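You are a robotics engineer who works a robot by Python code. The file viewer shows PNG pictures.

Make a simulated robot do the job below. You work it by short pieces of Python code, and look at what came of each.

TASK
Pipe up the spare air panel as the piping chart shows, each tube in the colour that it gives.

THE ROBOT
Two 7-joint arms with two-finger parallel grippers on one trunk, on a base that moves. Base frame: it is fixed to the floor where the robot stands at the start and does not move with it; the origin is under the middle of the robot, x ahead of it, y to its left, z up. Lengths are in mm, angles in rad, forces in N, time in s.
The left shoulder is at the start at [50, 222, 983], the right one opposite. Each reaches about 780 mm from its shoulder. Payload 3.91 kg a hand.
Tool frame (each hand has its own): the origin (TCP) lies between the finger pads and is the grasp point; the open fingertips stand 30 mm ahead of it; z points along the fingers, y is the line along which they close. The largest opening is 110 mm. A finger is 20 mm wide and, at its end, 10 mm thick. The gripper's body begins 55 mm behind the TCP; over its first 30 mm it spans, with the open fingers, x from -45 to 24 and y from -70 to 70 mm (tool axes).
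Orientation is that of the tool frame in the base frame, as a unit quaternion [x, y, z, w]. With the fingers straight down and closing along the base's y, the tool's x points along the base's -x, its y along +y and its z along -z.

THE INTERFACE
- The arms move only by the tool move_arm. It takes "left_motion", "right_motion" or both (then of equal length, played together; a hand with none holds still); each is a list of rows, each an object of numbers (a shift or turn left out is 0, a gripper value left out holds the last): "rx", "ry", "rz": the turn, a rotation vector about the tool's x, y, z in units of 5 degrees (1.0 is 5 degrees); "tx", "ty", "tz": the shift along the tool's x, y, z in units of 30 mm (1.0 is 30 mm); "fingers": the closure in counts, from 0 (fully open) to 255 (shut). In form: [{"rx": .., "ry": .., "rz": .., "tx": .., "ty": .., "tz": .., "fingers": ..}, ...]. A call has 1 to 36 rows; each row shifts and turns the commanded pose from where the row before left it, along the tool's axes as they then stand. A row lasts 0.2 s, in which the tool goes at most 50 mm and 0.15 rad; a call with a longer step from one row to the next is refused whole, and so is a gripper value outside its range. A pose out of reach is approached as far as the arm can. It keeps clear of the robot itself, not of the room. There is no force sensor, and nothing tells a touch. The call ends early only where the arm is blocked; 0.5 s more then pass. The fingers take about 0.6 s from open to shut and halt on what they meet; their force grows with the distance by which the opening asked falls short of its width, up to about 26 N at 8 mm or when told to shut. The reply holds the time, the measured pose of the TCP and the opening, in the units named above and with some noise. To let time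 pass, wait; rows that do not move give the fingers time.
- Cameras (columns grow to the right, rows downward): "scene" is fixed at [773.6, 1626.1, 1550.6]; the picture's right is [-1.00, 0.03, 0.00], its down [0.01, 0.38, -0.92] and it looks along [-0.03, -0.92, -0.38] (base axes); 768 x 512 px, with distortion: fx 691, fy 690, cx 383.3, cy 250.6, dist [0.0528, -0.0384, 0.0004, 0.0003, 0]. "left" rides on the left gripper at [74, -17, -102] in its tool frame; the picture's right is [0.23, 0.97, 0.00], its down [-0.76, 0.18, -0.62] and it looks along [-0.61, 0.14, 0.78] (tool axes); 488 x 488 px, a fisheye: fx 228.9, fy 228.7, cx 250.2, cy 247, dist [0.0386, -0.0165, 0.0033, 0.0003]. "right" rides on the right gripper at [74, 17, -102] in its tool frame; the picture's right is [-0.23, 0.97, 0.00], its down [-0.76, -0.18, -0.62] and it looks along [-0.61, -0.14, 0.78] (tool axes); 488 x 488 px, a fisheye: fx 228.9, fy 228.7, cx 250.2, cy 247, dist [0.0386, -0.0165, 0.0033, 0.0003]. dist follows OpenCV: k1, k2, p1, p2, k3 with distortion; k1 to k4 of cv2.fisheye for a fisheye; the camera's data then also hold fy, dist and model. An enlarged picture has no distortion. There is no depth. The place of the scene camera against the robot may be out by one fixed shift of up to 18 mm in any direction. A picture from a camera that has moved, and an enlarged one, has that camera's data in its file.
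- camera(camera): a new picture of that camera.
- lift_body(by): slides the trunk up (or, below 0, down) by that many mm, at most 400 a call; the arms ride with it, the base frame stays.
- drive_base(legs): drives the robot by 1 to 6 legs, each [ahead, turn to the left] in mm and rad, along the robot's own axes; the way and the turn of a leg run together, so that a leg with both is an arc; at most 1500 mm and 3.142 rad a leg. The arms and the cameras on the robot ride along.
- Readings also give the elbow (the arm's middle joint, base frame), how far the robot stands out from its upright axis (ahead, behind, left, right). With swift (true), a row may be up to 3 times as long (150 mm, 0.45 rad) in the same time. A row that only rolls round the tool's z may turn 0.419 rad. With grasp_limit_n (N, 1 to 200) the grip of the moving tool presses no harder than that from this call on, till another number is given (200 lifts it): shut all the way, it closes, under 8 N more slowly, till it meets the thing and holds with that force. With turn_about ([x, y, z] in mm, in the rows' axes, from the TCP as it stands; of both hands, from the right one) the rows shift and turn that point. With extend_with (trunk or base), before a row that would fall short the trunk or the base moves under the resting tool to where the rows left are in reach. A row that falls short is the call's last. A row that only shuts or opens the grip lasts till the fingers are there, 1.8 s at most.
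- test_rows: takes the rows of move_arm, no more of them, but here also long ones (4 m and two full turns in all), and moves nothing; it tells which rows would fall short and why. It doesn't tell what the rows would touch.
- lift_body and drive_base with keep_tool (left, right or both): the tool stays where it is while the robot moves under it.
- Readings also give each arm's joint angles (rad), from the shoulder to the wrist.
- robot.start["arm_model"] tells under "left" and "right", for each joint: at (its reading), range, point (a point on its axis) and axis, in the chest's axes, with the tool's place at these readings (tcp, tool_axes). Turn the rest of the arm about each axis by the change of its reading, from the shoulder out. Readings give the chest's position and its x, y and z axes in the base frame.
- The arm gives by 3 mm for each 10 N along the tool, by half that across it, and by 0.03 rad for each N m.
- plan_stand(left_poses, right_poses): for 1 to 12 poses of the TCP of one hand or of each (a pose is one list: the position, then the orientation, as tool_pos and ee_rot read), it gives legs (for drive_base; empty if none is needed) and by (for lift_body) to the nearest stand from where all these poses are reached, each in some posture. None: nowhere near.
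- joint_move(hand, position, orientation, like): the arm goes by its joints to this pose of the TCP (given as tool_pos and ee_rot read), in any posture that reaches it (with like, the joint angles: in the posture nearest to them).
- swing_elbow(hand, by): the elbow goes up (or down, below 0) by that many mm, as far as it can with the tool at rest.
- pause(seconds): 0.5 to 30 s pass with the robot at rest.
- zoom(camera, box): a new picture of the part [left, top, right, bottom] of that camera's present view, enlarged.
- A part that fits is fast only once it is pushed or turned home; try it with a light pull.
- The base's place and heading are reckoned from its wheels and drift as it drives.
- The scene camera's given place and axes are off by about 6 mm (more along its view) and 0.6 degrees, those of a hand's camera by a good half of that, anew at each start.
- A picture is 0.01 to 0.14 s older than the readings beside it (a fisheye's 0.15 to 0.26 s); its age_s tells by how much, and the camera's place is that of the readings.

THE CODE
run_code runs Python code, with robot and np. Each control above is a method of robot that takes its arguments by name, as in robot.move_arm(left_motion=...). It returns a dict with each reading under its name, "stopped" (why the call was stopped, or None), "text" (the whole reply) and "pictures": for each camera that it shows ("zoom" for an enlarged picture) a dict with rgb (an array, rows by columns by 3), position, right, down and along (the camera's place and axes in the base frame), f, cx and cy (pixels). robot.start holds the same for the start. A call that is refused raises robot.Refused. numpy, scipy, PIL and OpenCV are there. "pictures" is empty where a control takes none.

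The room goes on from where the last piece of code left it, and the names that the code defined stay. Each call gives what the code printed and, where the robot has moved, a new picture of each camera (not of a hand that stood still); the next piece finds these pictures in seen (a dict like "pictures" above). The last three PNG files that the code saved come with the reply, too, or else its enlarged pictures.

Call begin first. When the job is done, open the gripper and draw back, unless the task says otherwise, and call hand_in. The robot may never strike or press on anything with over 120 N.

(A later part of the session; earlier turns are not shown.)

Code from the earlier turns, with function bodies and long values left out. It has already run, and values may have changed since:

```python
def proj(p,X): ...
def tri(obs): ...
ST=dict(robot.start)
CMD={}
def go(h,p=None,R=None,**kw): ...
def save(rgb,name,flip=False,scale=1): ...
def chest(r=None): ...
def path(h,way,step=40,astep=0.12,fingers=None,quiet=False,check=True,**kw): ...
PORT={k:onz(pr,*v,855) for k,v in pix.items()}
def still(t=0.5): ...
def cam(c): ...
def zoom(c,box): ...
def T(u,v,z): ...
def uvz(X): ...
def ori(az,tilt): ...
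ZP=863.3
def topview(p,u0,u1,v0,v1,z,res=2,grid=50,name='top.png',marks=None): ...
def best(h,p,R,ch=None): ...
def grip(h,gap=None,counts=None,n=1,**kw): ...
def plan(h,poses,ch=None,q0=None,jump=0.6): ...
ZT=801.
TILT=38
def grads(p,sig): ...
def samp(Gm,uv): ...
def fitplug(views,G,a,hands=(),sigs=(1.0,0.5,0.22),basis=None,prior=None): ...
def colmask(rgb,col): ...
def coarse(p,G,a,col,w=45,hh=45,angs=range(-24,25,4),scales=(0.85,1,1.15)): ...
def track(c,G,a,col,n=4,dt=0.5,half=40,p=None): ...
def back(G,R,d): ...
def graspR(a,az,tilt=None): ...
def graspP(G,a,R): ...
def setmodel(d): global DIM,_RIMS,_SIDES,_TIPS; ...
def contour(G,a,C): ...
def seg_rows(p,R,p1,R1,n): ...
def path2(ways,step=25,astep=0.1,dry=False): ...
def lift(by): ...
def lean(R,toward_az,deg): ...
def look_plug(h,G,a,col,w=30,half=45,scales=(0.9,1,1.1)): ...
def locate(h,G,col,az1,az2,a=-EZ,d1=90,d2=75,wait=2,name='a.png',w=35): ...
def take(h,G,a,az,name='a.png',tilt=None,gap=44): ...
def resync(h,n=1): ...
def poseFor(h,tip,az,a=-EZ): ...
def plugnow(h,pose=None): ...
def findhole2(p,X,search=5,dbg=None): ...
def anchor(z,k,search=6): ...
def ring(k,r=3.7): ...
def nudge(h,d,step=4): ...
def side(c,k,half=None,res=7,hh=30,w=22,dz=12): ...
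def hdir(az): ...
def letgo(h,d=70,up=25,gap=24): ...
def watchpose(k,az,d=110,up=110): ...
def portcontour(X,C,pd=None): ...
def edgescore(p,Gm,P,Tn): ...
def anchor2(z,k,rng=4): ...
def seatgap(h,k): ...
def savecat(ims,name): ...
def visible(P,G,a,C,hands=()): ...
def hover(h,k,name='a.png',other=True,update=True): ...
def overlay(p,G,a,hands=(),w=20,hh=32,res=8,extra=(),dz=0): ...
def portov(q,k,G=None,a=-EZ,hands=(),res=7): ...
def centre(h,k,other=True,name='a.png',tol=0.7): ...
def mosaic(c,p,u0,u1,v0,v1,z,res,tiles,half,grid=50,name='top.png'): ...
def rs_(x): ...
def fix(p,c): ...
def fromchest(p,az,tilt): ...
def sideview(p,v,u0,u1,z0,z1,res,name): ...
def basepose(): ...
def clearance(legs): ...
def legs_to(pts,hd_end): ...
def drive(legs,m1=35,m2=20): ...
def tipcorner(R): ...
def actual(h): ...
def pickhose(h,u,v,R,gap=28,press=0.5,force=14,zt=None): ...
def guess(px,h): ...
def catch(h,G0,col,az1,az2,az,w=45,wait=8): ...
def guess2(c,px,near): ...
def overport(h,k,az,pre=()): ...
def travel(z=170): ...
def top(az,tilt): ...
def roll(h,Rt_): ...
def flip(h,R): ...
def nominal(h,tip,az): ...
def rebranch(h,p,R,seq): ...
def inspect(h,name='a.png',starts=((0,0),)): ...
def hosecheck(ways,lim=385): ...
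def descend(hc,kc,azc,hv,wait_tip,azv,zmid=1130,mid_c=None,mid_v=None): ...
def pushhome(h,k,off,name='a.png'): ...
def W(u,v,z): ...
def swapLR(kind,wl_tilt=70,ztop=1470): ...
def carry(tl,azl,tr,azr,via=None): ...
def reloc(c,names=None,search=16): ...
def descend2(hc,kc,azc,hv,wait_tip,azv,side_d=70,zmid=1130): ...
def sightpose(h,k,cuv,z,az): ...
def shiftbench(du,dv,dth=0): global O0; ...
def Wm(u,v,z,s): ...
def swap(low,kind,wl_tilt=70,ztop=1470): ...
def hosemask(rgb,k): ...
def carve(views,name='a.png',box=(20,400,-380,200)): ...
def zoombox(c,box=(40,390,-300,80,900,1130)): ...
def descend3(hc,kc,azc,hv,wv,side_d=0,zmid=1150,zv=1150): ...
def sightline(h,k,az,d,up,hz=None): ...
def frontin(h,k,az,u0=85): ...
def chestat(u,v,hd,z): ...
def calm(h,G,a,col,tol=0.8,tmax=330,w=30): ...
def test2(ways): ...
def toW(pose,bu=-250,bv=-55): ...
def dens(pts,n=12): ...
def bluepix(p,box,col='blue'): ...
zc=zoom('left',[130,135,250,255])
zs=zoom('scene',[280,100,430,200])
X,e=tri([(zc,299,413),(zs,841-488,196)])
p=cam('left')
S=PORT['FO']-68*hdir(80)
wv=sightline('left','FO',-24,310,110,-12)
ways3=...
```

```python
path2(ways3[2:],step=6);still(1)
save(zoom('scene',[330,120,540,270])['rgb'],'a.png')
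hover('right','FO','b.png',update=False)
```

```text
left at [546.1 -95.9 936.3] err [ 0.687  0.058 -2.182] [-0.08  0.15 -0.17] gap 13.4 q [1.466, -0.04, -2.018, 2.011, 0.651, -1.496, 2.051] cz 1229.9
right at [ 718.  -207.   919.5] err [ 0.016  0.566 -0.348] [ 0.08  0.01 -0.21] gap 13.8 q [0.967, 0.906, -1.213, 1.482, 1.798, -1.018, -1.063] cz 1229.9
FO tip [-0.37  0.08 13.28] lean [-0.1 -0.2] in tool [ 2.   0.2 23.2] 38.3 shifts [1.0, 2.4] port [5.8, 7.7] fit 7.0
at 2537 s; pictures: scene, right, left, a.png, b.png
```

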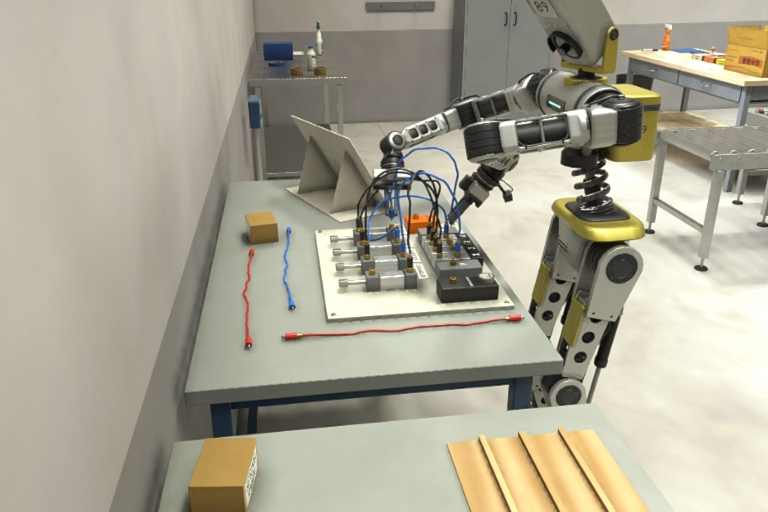

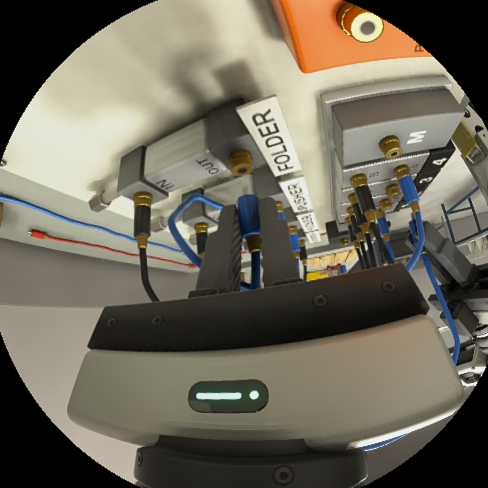

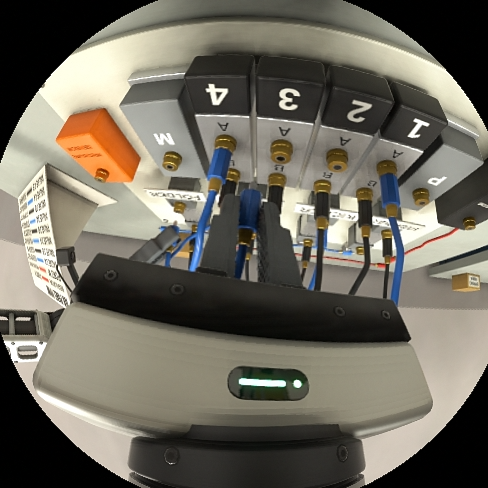

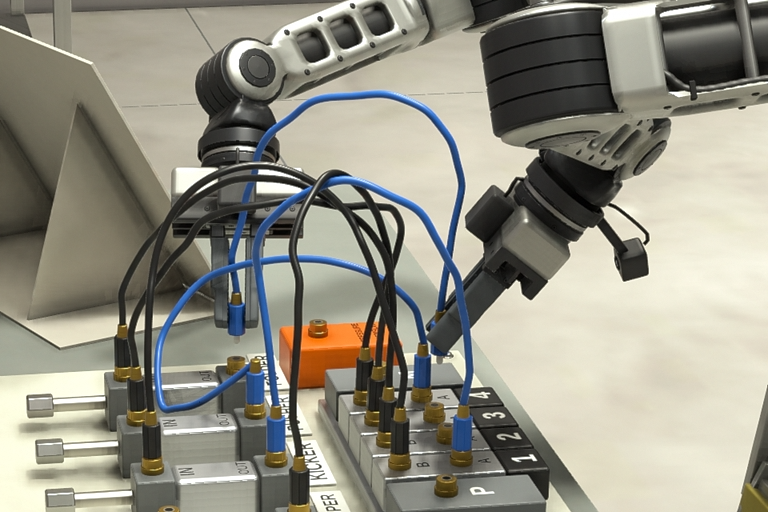

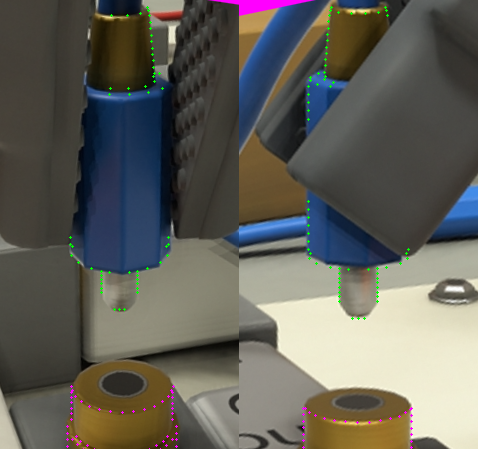

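```python
off=centre('right','FO');print(off)
```

```text
FO tip [-0.38  0.09 13.29] lean [-0.1 -0.2] in tool [ 2.   0.2 23.2] 38.3 shifts [1.0, 2.4] port [5.8, 7.6] fit 7.0
FO tip [-0.52  0.2   6.02] lean [-0.  -0.4] in tool [ 1.8  0.  23.8] 38.4 shifts [1.7, 2.4] port [6.0, 7.4] fit 7.7
FO tip [-0.32 -0.02  4.51] lean [ 0.1 -0.1] in tool [ 2.1  0.1 22.8] 38.1 shifts [1.4, 2.4] port [6.0, 7.5] fit 7.4
FO tip [0.76 0.91 2.41] lean [-0.  -0.2] in tool [ 1.9  0.1 23.5] 38.2 shifts [1.4, 2.4] port [6.2, 7.4] fit 7.5
FO tip [-0.97 -0.58  2.36] lean [ 0.  -0.3] in tool [ 1.8 -0.  23.8] 38.3 shifts [1.2, 2.4] port [6.2, 7.2] fit 7.6
FO tip [ 0.02 -0.61  1.23] lean [ 0.1 -0.2] in tool [ 2.   0.1 23.3] 38.2 shifts [0.9, 2.4] port [6.1, 7.4] fit 7.5
[ 0.089 -0.606  1.228]
at 2544 s; pictures: scene, right, a.png
```

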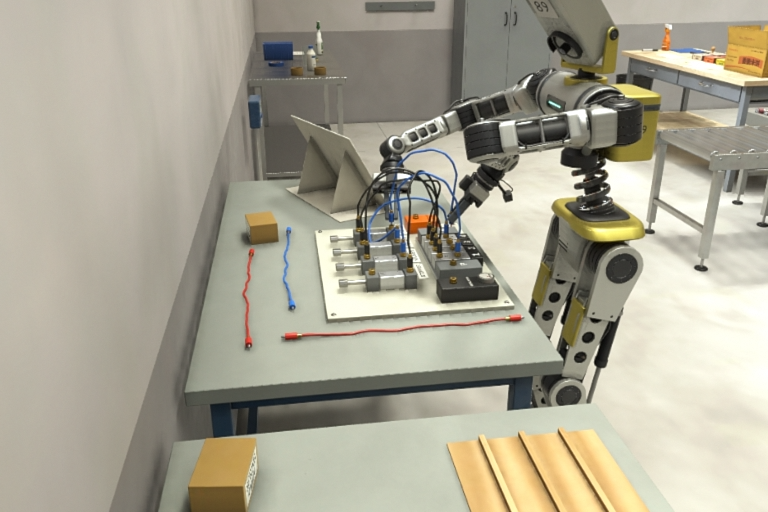

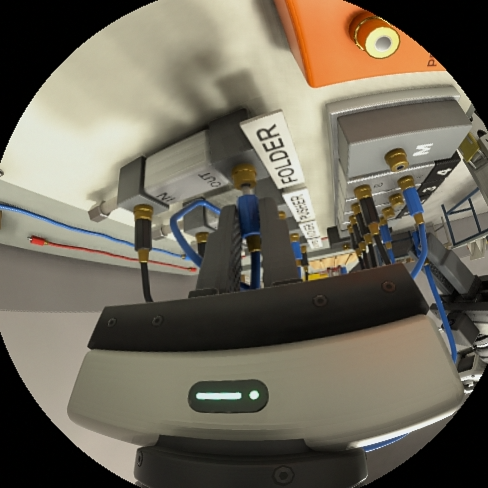

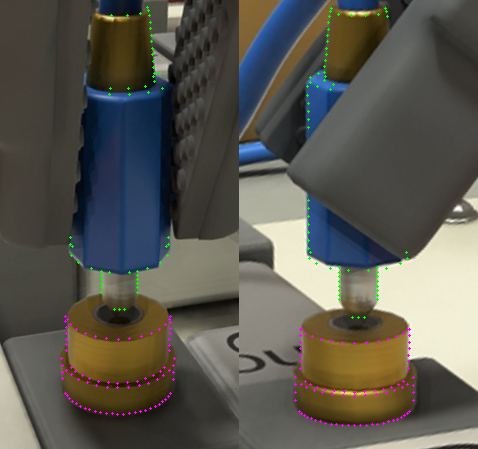

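```python
pushhome('right','FO',off,'c.png')
letgo('right',d=75,up=40)
wp=sightline('right','A2',73,330,110)
path('right',[(T(190,-345,975),None,20),(T(90,-330,960),ori(75,TILT),20),wp+(20,)]);grip('right',70)
resync('left')
path('left',[poseFor('left',T(85,-110,920),-12)+(10,),poseFor('left',T(90,-70,905),-10)+(10,),poseFor('left',PORT['A2']+[0,0,28],-10)+(10,),poseFor('left',PORT['A2']+[0,0,11],-10)+(8,)],quiet=True);still(1)
save(zoom('scene',[330,120,540,270])['rgb'],'a.png')
hover('left','A2','b.png',update=False)
```

```text
FO entered: gap 5.6 lat 0.0 slip 0.6 | over 6.5: gap -0.7 slip 0.1 | pulled: gap -0.7 slip 0.2
right gap 24.5 None
right at [ 537.6 -244.   937. ] err [-0.874  0.947 -1.482] [-0.24 -0.16  0.11] gap 24.5 q [0.651, 1.477, -1.21, 2.26, 1.58, -0.634, -0.71] cz 1231.1
right gap 70.3 None
A2 tip [ 1.64 -1.64  8.64] lean [-0.2 -0.3] in tool [ 1.1  0.3 26.5] 38.2 shifts [1.6, 1.0] port [7.3, 6.9] fit 6.9
at 2562 s; pictures: scene, right, left, c.png, a.png, b.png
```

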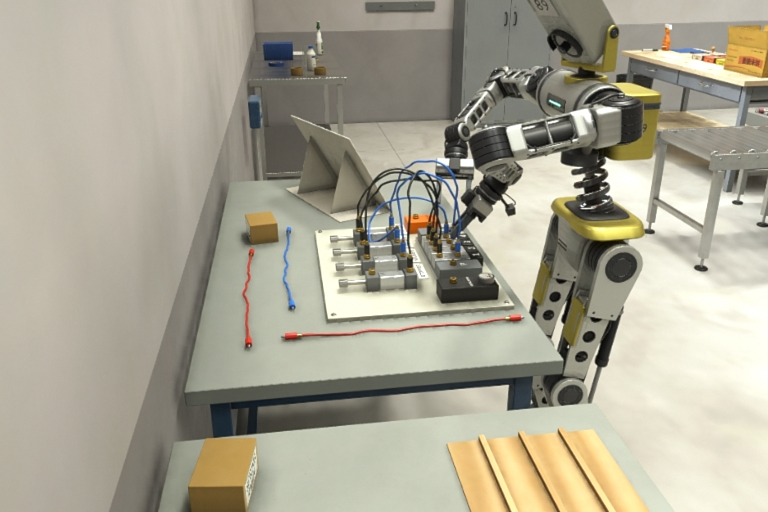

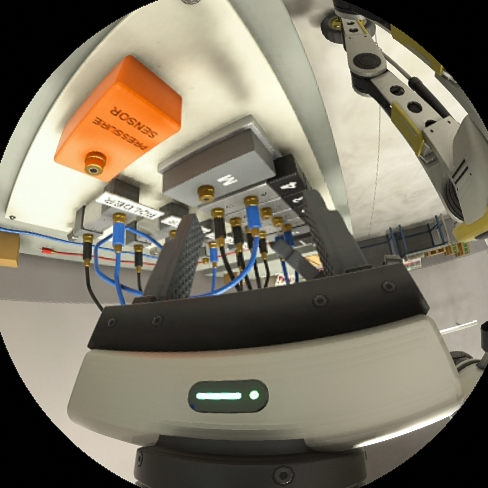

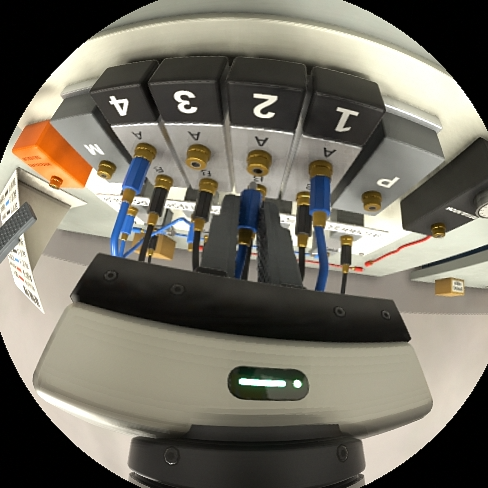

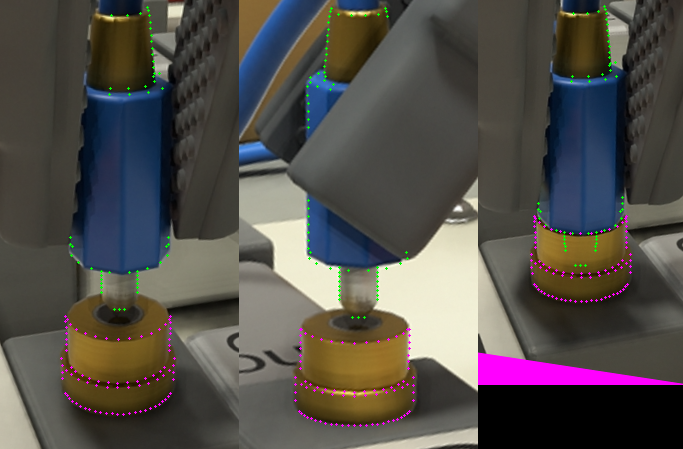

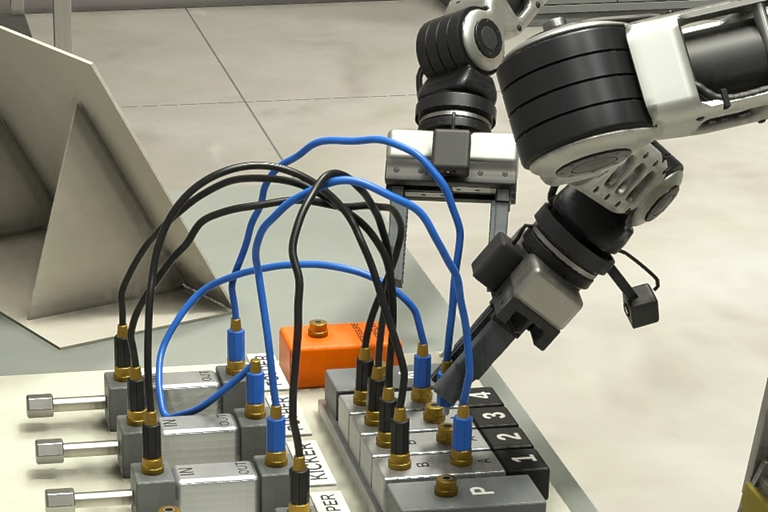

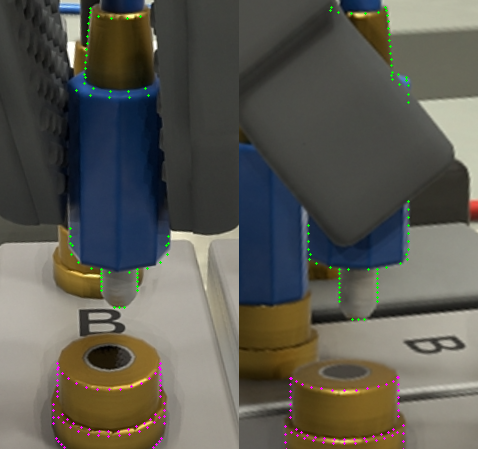

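```python
off=centre('left','A2');print(off)
```

```text
A2 tip [ 1.65 -1.64  8.65] lean [-0.2 -0.3] in tool [ 1.1  0.3 26.5] 38.2 shifts [1.6, 1.0] port [7.2, 6.8] fit 6.9
A2 tip [-0.35 -0.18  5.51] lean [-0.5 -1. ] in tool [ 1.4  0.6 25.5] 38.3 shifts [3.3, 1.1] port [6.9, 6.9] fit 6.8
A2 tip [-0.65 -0.41  4.58] lean [-0.6  0.3] in tool [ 1.   0.1 26.2] 38.7 shifts [1.8, 1.0] port [7.1, 6.8] fit 6.7
A2 tip [0.49 0.47 3.38] lean [-0.5 -0.5] in tool [ 1.2  0.5 26. ] 38.5 shifts [2.7, 1.0] port [6.6, 6.8] fit 7.0
[0.437 0.521 3.378]
at 2566 s; pictures: scene, left, a.png
```

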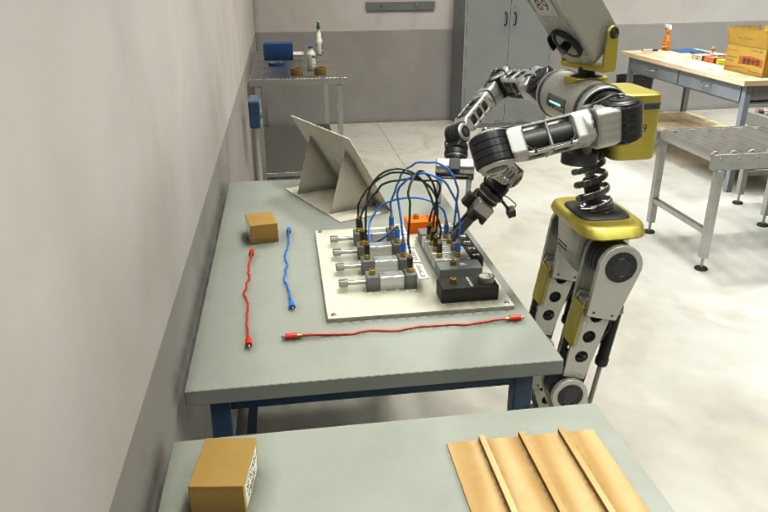

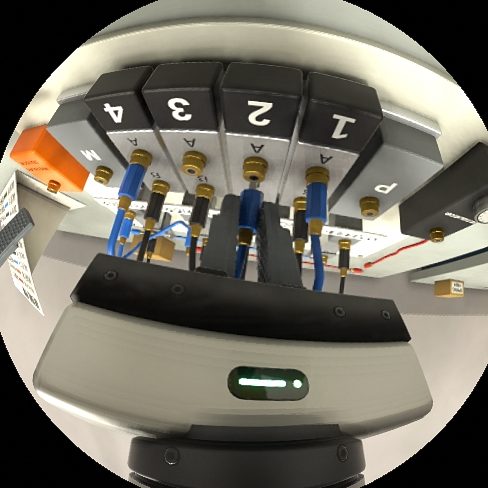

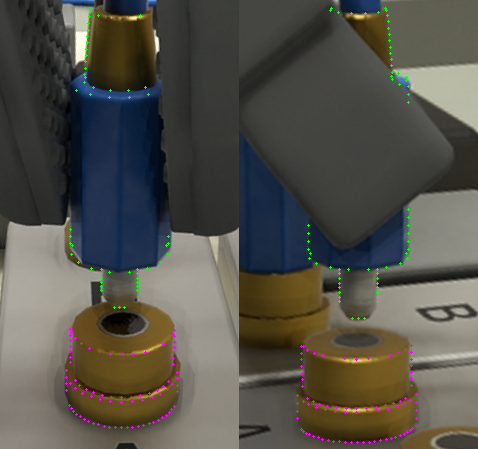

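```python
pushhome('left','A2',off,'b.png')
letgo('left',d=60,up=35)
drive([[-190,0]])
path2([{'left':(W(200,0,1150),ori(-20,45)),'right':(W(200,-330,1200),ori(50,40))},{'left':(W(240,150,1280),ori(-25,50)),'right':(W(230,-330,1300),ori(35,50))}])
save(zoom('scene',[330,130,510,280])['rgb'],'a.png')
```

```text
A2 entered: gap 6.0 lat 0.2 slip -0.3 | over 6.5: gap -0.4 slip -0.3 | pulled: gap -0.1 slip -0.3
left gap 24.7 None
clearance (216, 111, (-434, -59, np.float64(0.4)))
base [-434.   -55.3    0. ]
left at [ 473.   171.2 1280.8] err [ 3.224 -3.246  0.8  ] [ 0.03 -0.07 -0.61] gap 24.7 q [2.164, 1.121, -1.66, 2.026, 1.569, -1.087, 0.56] cz 1233.4
right at [ 515.3 -305.2 1301.5] err [ 1.596 -1.556  1.5  ] [ 0.07  0.18 -0.13] gap 70.3 q [1.466, 1.178, -0.745, 1.869, 1.676, -1.41, 0.11] cz 1233.4
at 2583 s; pictures: scene, right, left, b.png, a.png
```

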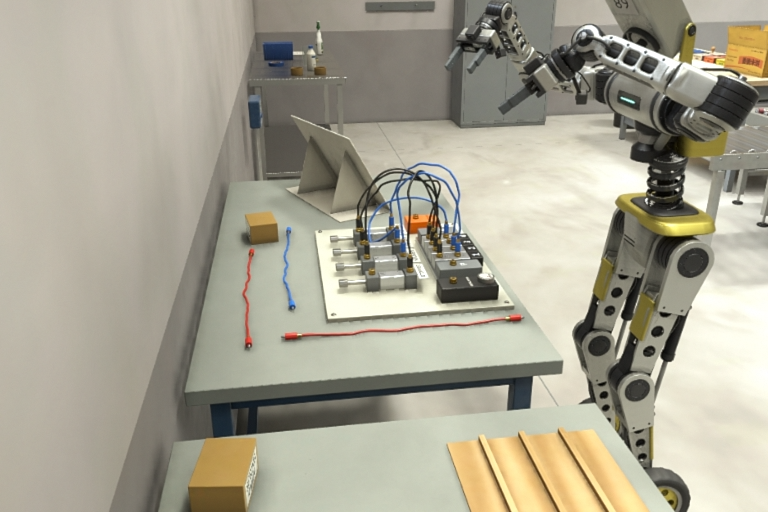

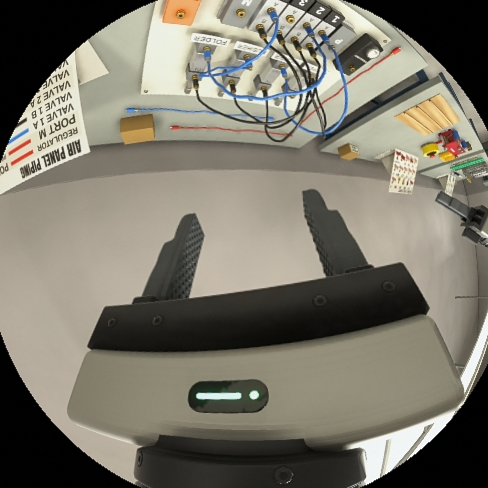

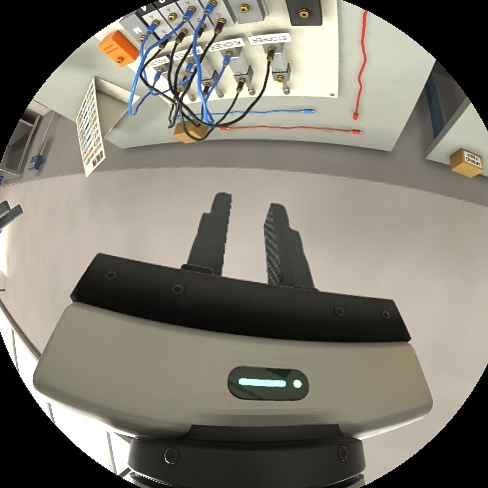

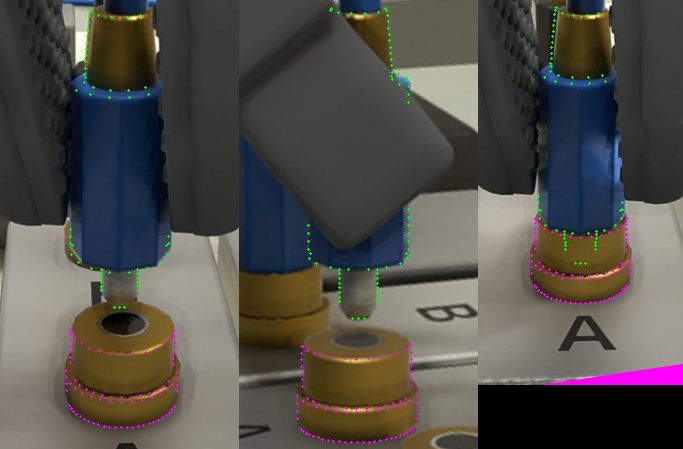

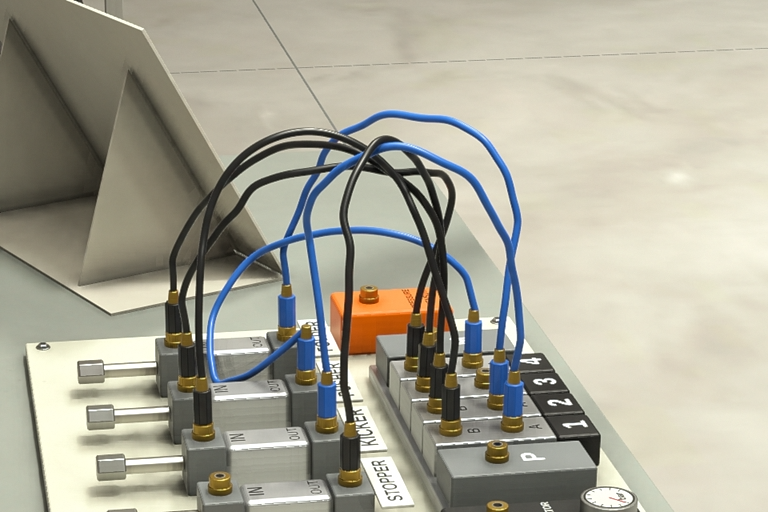

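```python
travel()
lift(1100-chest()[0][2])
drive(legs_to([(-380,216,-1),(-195,60,1)],-40))
Rp=ori(-66,40)
seq=[(T(500,100,1250),ori(-62,58)),(T(544,40,1000),ori(-66,35)),(T(544,-17,830),Rp),(T(544,-17,1000),Rp),(T(540,30,1250),ori(-64,62)),(T(470,170,1380),ori(-60,62))]
print(uvz(CMD['left'][0]),uvz(CMD['right'][0]),plan('left',[CMD['left']]+seq,q0=ST['left_joint angles'])[0],plan('left',seq)[0])
```

```text
clearance (40, 88, (-195, 60, np.float64(-40.1)))
base [-206.5   84.7  -36.4]
[ 331.091    7.759 1270.3  ] [  21.718 -408.553 1271.   ] 0.46 0.46
at 2599 s; pictures: scene, right, left
```

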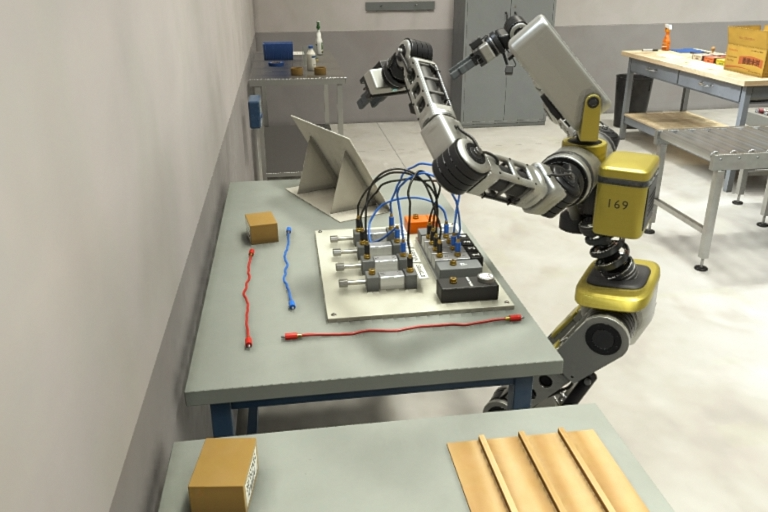

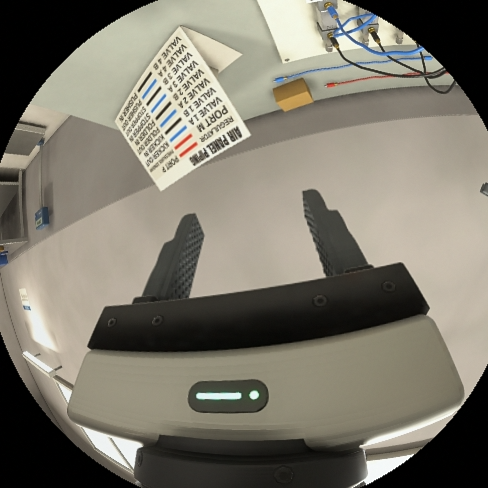

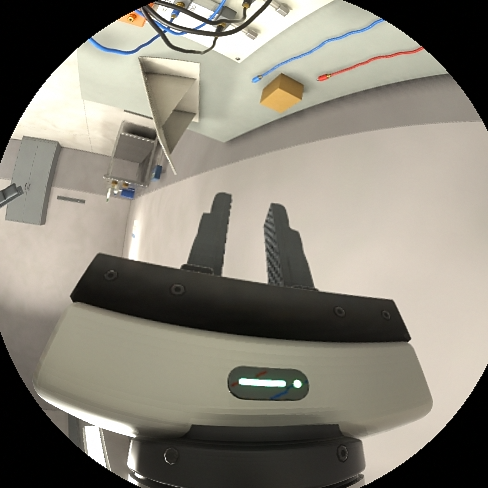

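```python
path('left',[(T(500,100,1250),ori(-62,58)),(T(540,70,1100),ori(-64,40)),(T(540,60,980),ori(-66,30))],step=25);still(0.5)
print(uvz(np.array(ST['left_elbow'])))
p=cam('left');topview(p,420,700,-120,200,ZT+3,res=2.5,grid=20,name='a.png')
```

```text
left at [971.7 141.  978.9] err [-1.027  0.045 -1.1  ] [-0.02  0.21 -0.21] gap 24.7 q [1.763, 0.934, -1.747, 0.934, 1.951, -1.176, -0.574] cz 1094.8
[ 256.589  299.764 1126.7  ]
at 2605 s; pictures: scene, left, a.png
```

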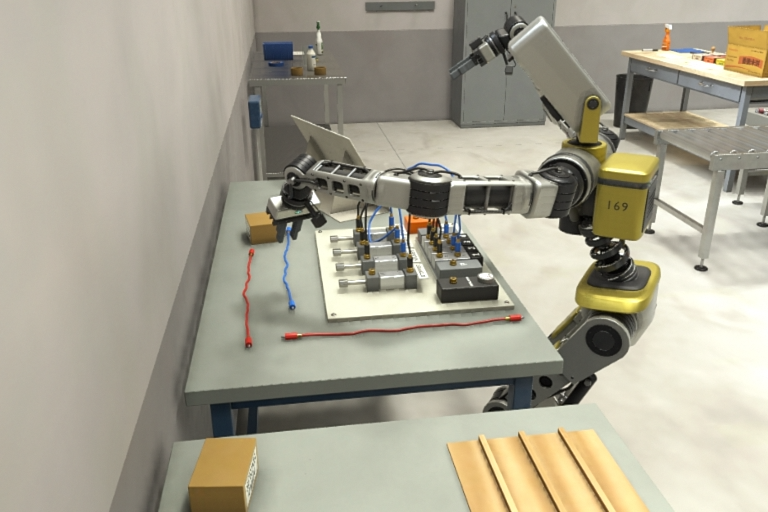

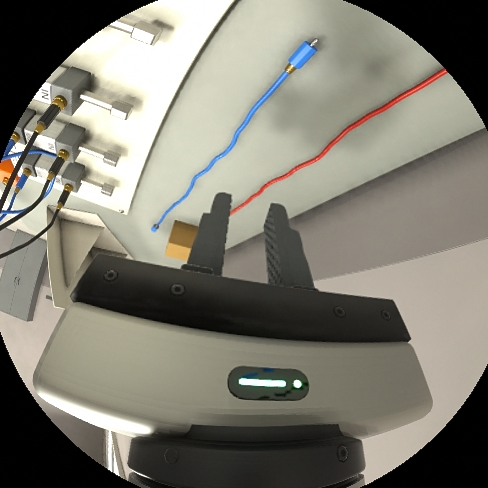

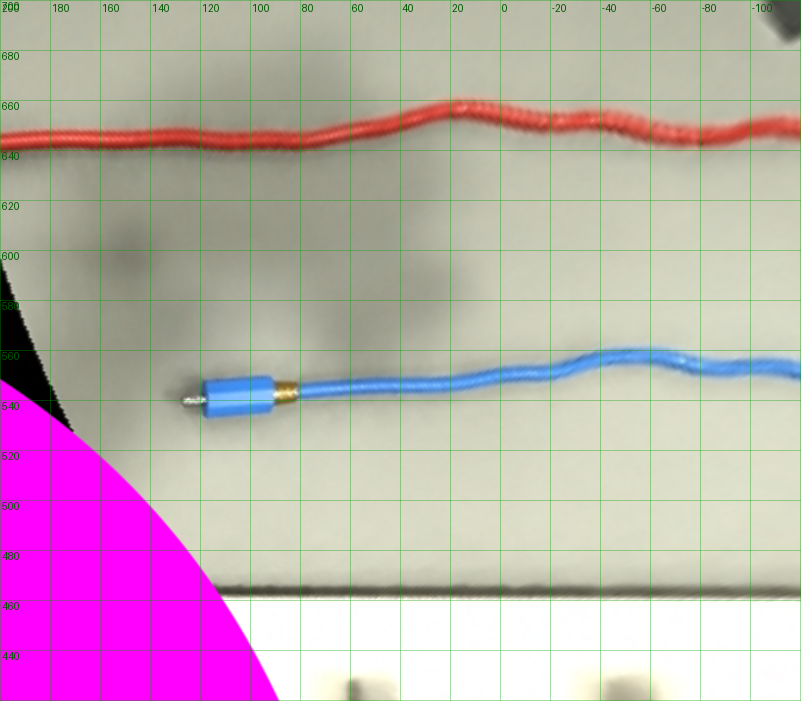

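```python
Rp=ori(-70,40)
print(plan('left',[CMD['left'],(T(548,5,900),Rp),(T(545,5,825),Rp)],q0=ST['left_joint angles'])[0])
go('left',T(546,10,900),Rp,step=20);print(uvz(np.array(ST['left_elbow'])))
im0=pickhose('left',550.5,-10,Rp,gap=30,press=-0.8);save(im0,'a.png')
```

```text
0.72
left at [984.9  91.8 897. ] err [ 0.6   -0.144 -3.   ] [-0.12  0.18 -0.08] gap 24.7 q [1.487, 0.867, -1.613, 0.864, 2.073, -0.906, -0.778] cz 1094.9
[ 262.138  278.507 1077.   ]
left gap 30.8 None
place error [-0.4  1.2  0.2]
down, error [-0.5 -1.7  0.9]
left gap 4.6 None
gap 5.0
at 2613 s; pictures: scene, left, a.png
```

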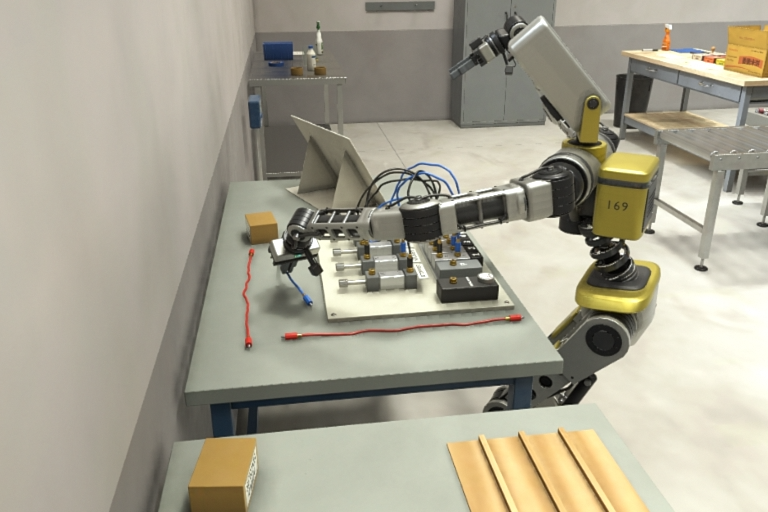

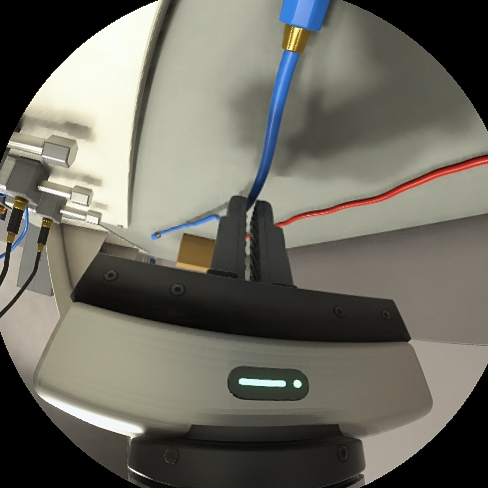

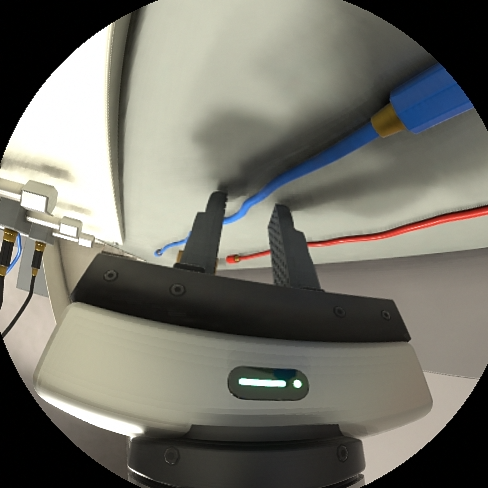

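```python
path('left',[(T(540,0,1000),ori(-72,42),20),(T(530,40,1250),ori(-68,62),20),(T(470,170,1370),ori(-60,64),20)]);still(1)
save(zoom('scene',[200,0,560,340])['rgb'],'a.png')
drive([[-245,0]])
lift(1232-chest()[0][2])
path('left',[(T(200,260,1510),ori(-68,58),20),fromchest([400,115,285],-55,55)+(20,)])
L=legs_to([(-470,-55,1)],0);print(clearance(L))
```

```text
left at [ 891.   243.9 1372.3] err [0.175 1.495 2.3  ] [-0.05 -0.   -0.5 ] gap 5.0 q [2.414, 0.991, -1.431, 0.771, 1.887, -1.527, -0.45] cz 1096.6
clearance (70, 74, (-404, 230, np.float64(-36.4)))
base [-394.1  220.7  -36.9]
left at [ 432.7   97.6 1518.2] err [2.297 0.715 2.74 ] [-0.16 -0.14 -0.02] gap 5.0 q [2.409, 0.717, -1.337, 1.395, 2.175, -1.412, 0.072] cz 1230.4
(154, 89, (-470, -55, np.float64(0.0)))
at 2634 s; pictures: scene, right, left, a.png
```

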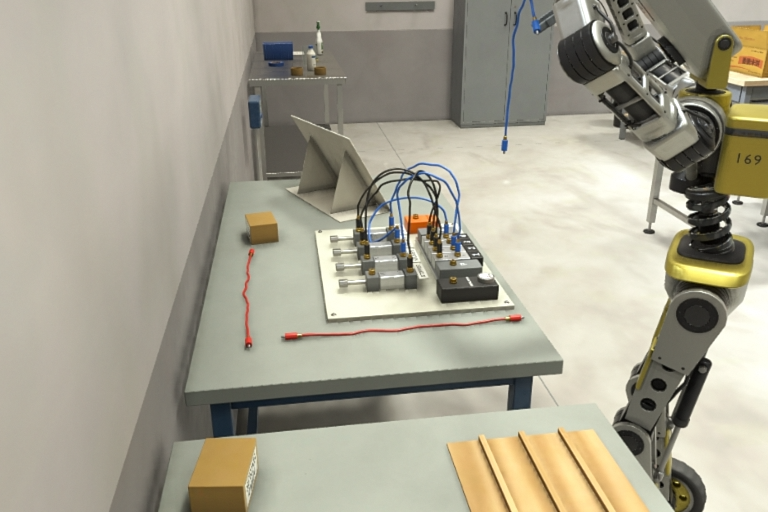

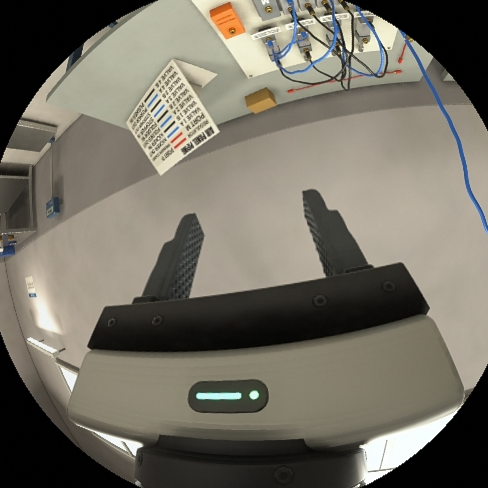

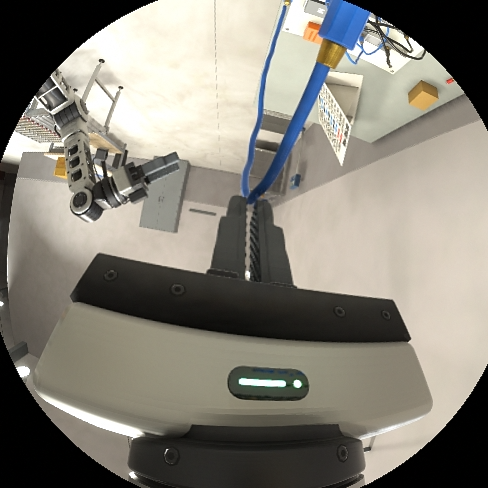

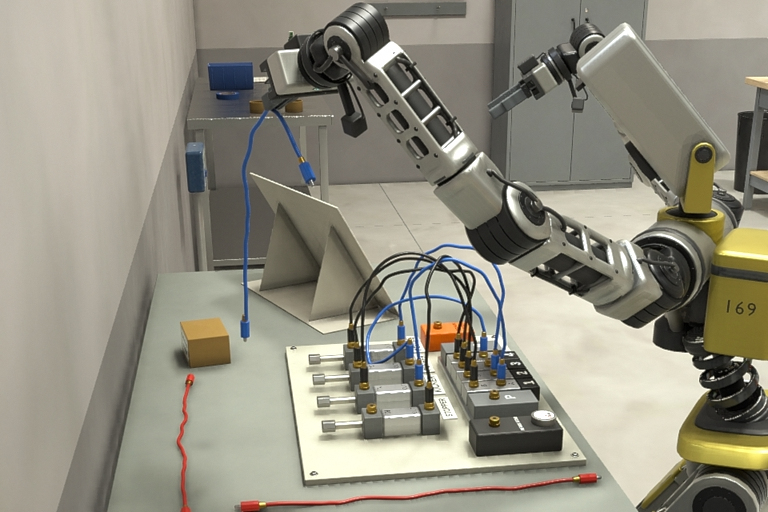

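```python
drive(legs_to([(-485,-55,1)],0))
go('right',W(170,-340,1200),ori(50,TILT));still(35)
ps=cam('scene');pl=cam('left');save(zoom('left',[230,0,350,120])['rgb'],'a.png')
```

```text
clearance (148, 76, (-485, -55, np.float64(0.0)))
base [-481.5  -58.     0.9]
right at [ 407.  -330.8 1201.5] err [-1.305 -2.486  1.5  ] [ 0.1  -0.25  0.11] gap 70.3 q [1.215, 1.464, -0.761, 2.049, 1.913, -1.342, -0.234] cz 1230.7
Traceback (most recent call last):
  File "code174", line 2, in <module>
    go('right',W(170,-340,1200),ori(50,TILT));still(35)
                                              ~~~~~^^^^
  File "code15", line 2, in still
    def still(t=0.5): return upd(robot.pause(seconds=t))
                                 ~~~~~~~~~~~^^^^^^^^^^^
Refused: 35 is not a number from 0.5 to 30
at 2666 s; pictures: scene, right, left
```

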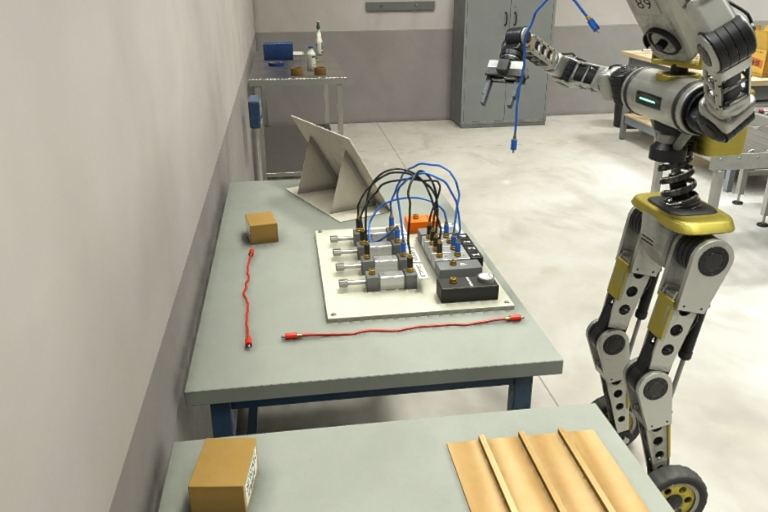

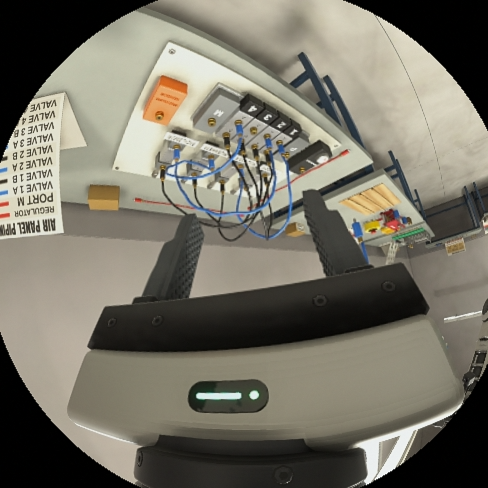

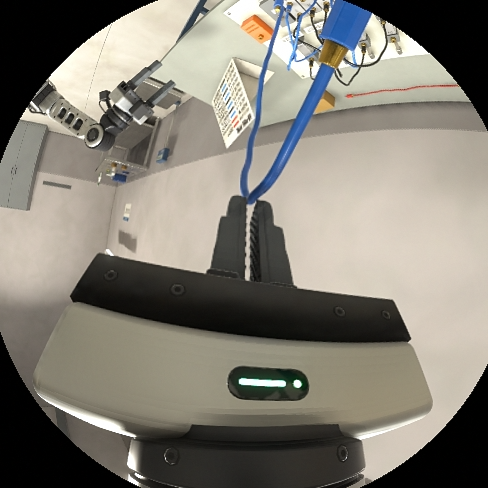

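```python
still(30)
ps=cam('scene');pr=cam('right')
q=bluepix(ps,(495,125,535,160));q2=bluepix(pr,(340,212,375,245));print(q,q2)
G0=guess(q,'left');Gt,e=tri([(ps,*q),(pr,*q2)]);print(uvz(G0),uvz(Gt),e);assert e[0]<8
catch('right',Gt,'blue',50,90,62,w=35)
```

```text
(np.float64(513.5), np.float64(143.5)) (np.float64(358.1875), np.float64(229.0625))
[ -19.396  -21.619 1144.286] [ -23.775  -40.565 1139.845] [1.95, 1.95]
right gap 44.1 None
calm after 1 s [[0.2, 1.2]]
first sight [ -17.  -30. 1139.]
located [ -18.2  -29.4 1139. ] axis [ 0.01 -0.05 -1.  ] scores 2.00 1.95 7.5 miss [0.32, 0.32] moved from single view 1.1
correction [-0.2  1.2  1.3] plug moved 0.6, depth 1.8
right gap 20.3 None
right gap 13.6 None
in tool [ 4.7  0.  20.2] [0.62 0.   0.78]
at 2726 s; pictures: scene, right, a.png
```

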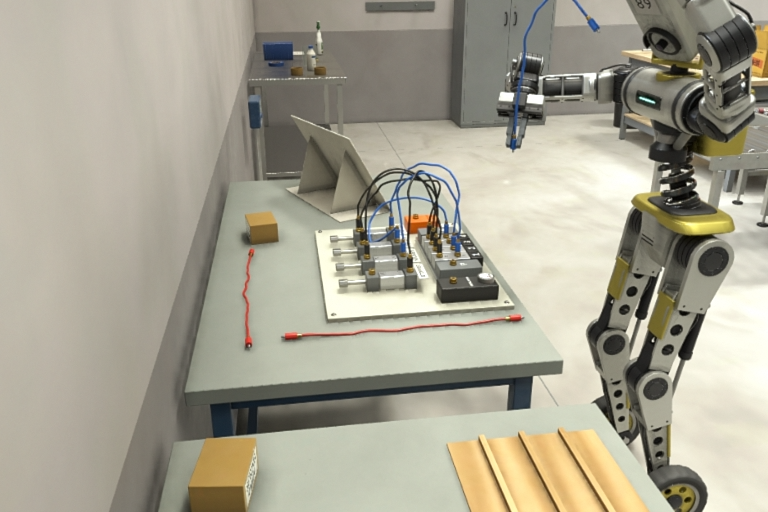

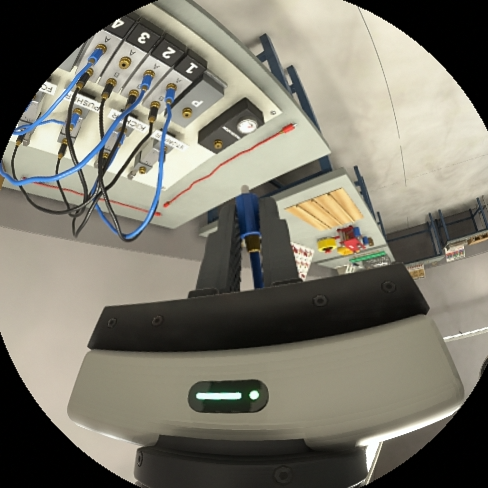

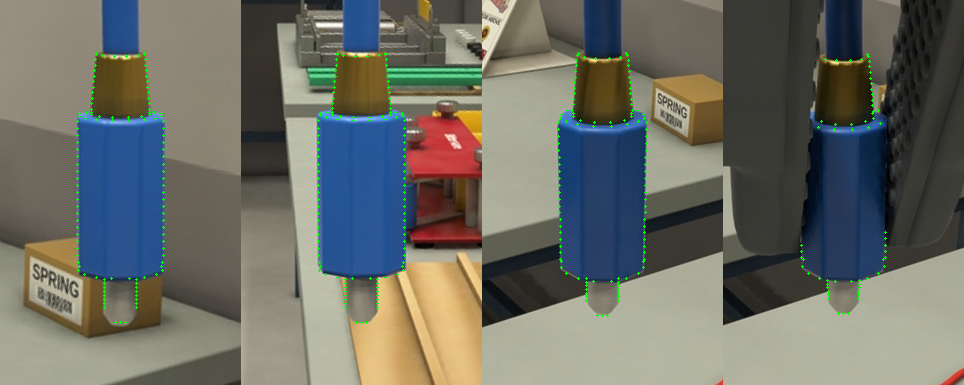

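```python
Gx=swap('left','near',wl_tilt=75)
save(zoom('scene',[400,0,700,200])['rgb'],'a.png');print(uvz(Gx),proj(cam('scene'),Gx))
```

```text
left at [ 462.4   -6.3 1201. ] err [-1.975 -1.32  -1.   ] [ 0.11 -0.08  0.13] gap 4.9 q [1.401, 0.75, -1.274, 1.682, 2.314, -0.679, -0.869] cz 1231.5
right at [ 360.6  -80.4 1472. ] err [0.223 1.738 2.   ] [-0.15 -0.23 -0.15] gap 13.6 q [2.112, 0.307, -0.913, 1.096, 2.101, -1.89, 0.335] cz 1231.5
left gap 44.1 None
expected at pixel [220.978 244.413]
[  18.482  -72.966 1062.   ] [490.757 171.062]
at 2762 s; pictures: scene, right, left, a.png
```

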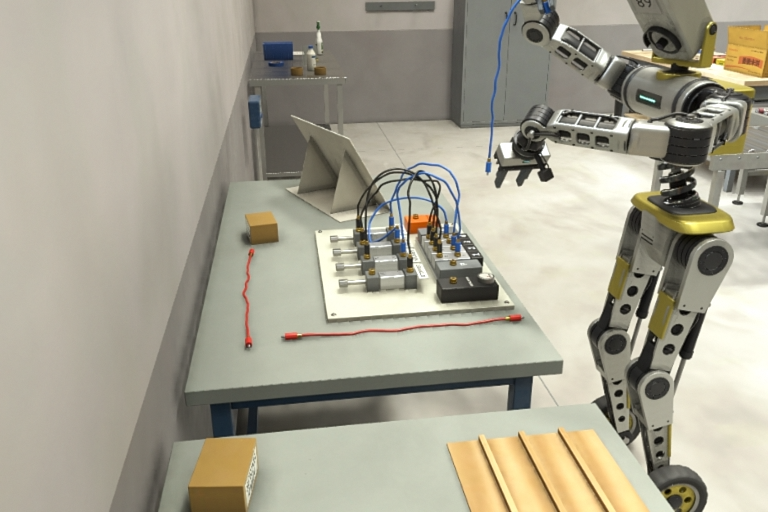

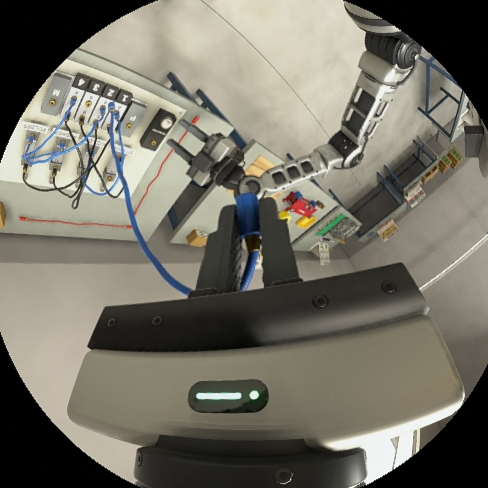

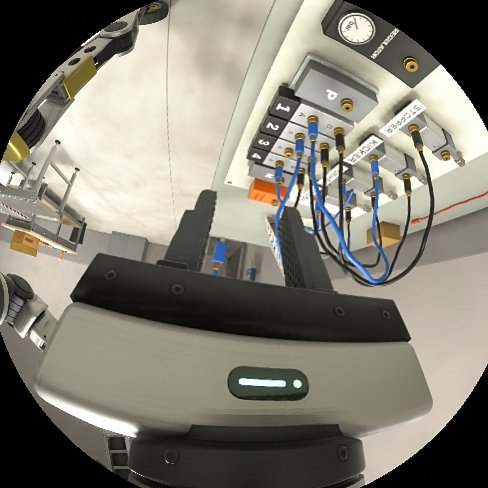

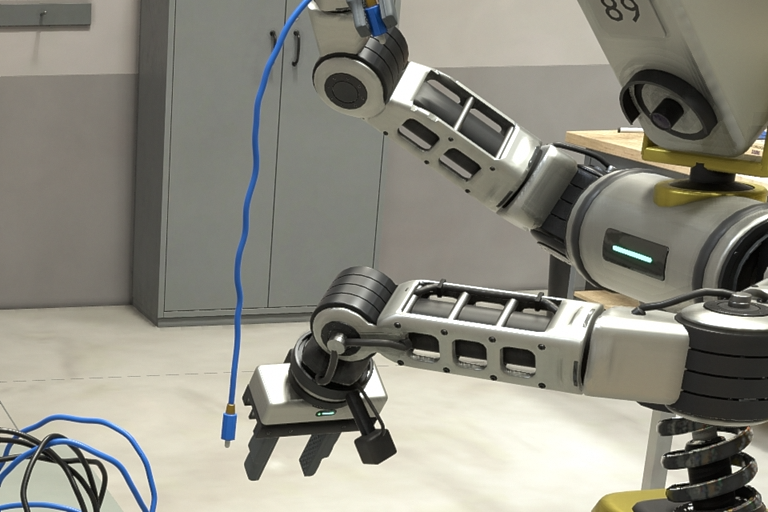

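```python
still(10)
q=bluepix(cam('scene'),(475,150,497,180));Gt,e=tri([(cam('scene'),*q),(cam('left'),220,252)]);print(uvz(Gt),e)
catch('left',Gt,'blue',-55,-95,-88,w=35)
```

```text
[  20.604  -91.006 1068.882] [1.16, 1.16]
calm after 5 s [[0.1, 0.3]]
first sight [  25. -100. 1065.]
located [  22.4  -94.8 1066.6] axis [ 0.05  0.03 -1.  ] scores 2.00 2.00 6.7 miss [0.7, 0.7] moved from single view 5.4
correction [-1.   1.2 -0.8] plug moved 2.2, depth 0.4
left gap 20.0 None
left gap 13.8 None
in tool [ 2.4  0.3 25.2] [ 0.63 -0.    0.78]
at 2820 s; pictures: scene, left, a.png
```

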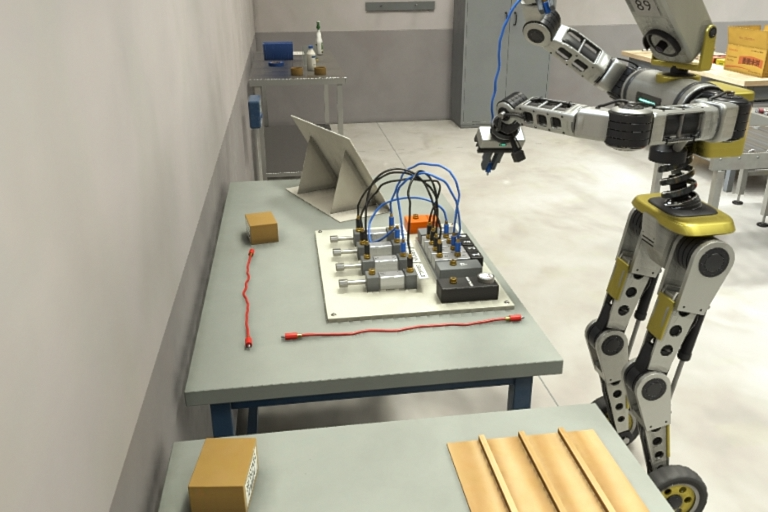

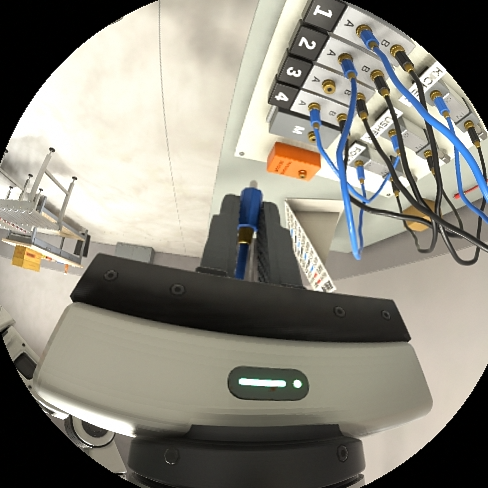

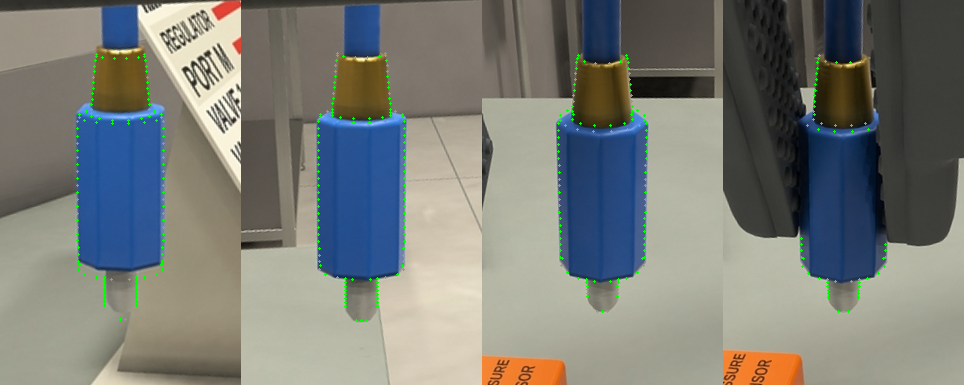

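```python
resync('left');resync('right')
azc=-82
S=PORT['SI']-20*hdir(azc)
wv=sightline('right','SI',12.5,390,130,38);print('watch tip',uvz(plugnow('right',wv)[0]))
via=[{'left':poseFor('left',W(275,0,1130),-85),'right':poseFor('right',W(130,-90,1340),52)}]
ways5=[{'left':poseFor('left',np.r_[S[:2],1170],azc),'right':poseFor('right',T(110,-20,1190),40)},
 {'left':poseFor('left',np.r_[S[:2],1060],azc),'right':poseFor('right',T(70,35,1130),38)},
 {'left':poseFor('left',S+[0,0,50],azc),'right':wv},
 {'left':poseFor('left',PORT['SI']+[0,0,11],azc)}]
for bu in (-240,-225):
    Wy=via+[{h:toW(p,bu) for h,p in w.items()} for w in ways5]
    hosecheck(Wy,400);print(test2(Wy))
    ch=chestat(bu,-55,0,1231);print(plan('left',[w['left'] for w in ways5],ch=ch)[0],plan('right',[w['right'] for w in ways5[:3]]+[poseFor('right',T(60,0,1050),25),poseFor('right',T(70,-115,1050),5),poseFor('right',PORT['A3'],0)],ch=ch)[0])
```

```text
watch tip [ 80.335  39.715 937.934]
every row is in reach
0.65 -1
every row is in reach
0.68 -1
at 2827 s; pictures: scene
```

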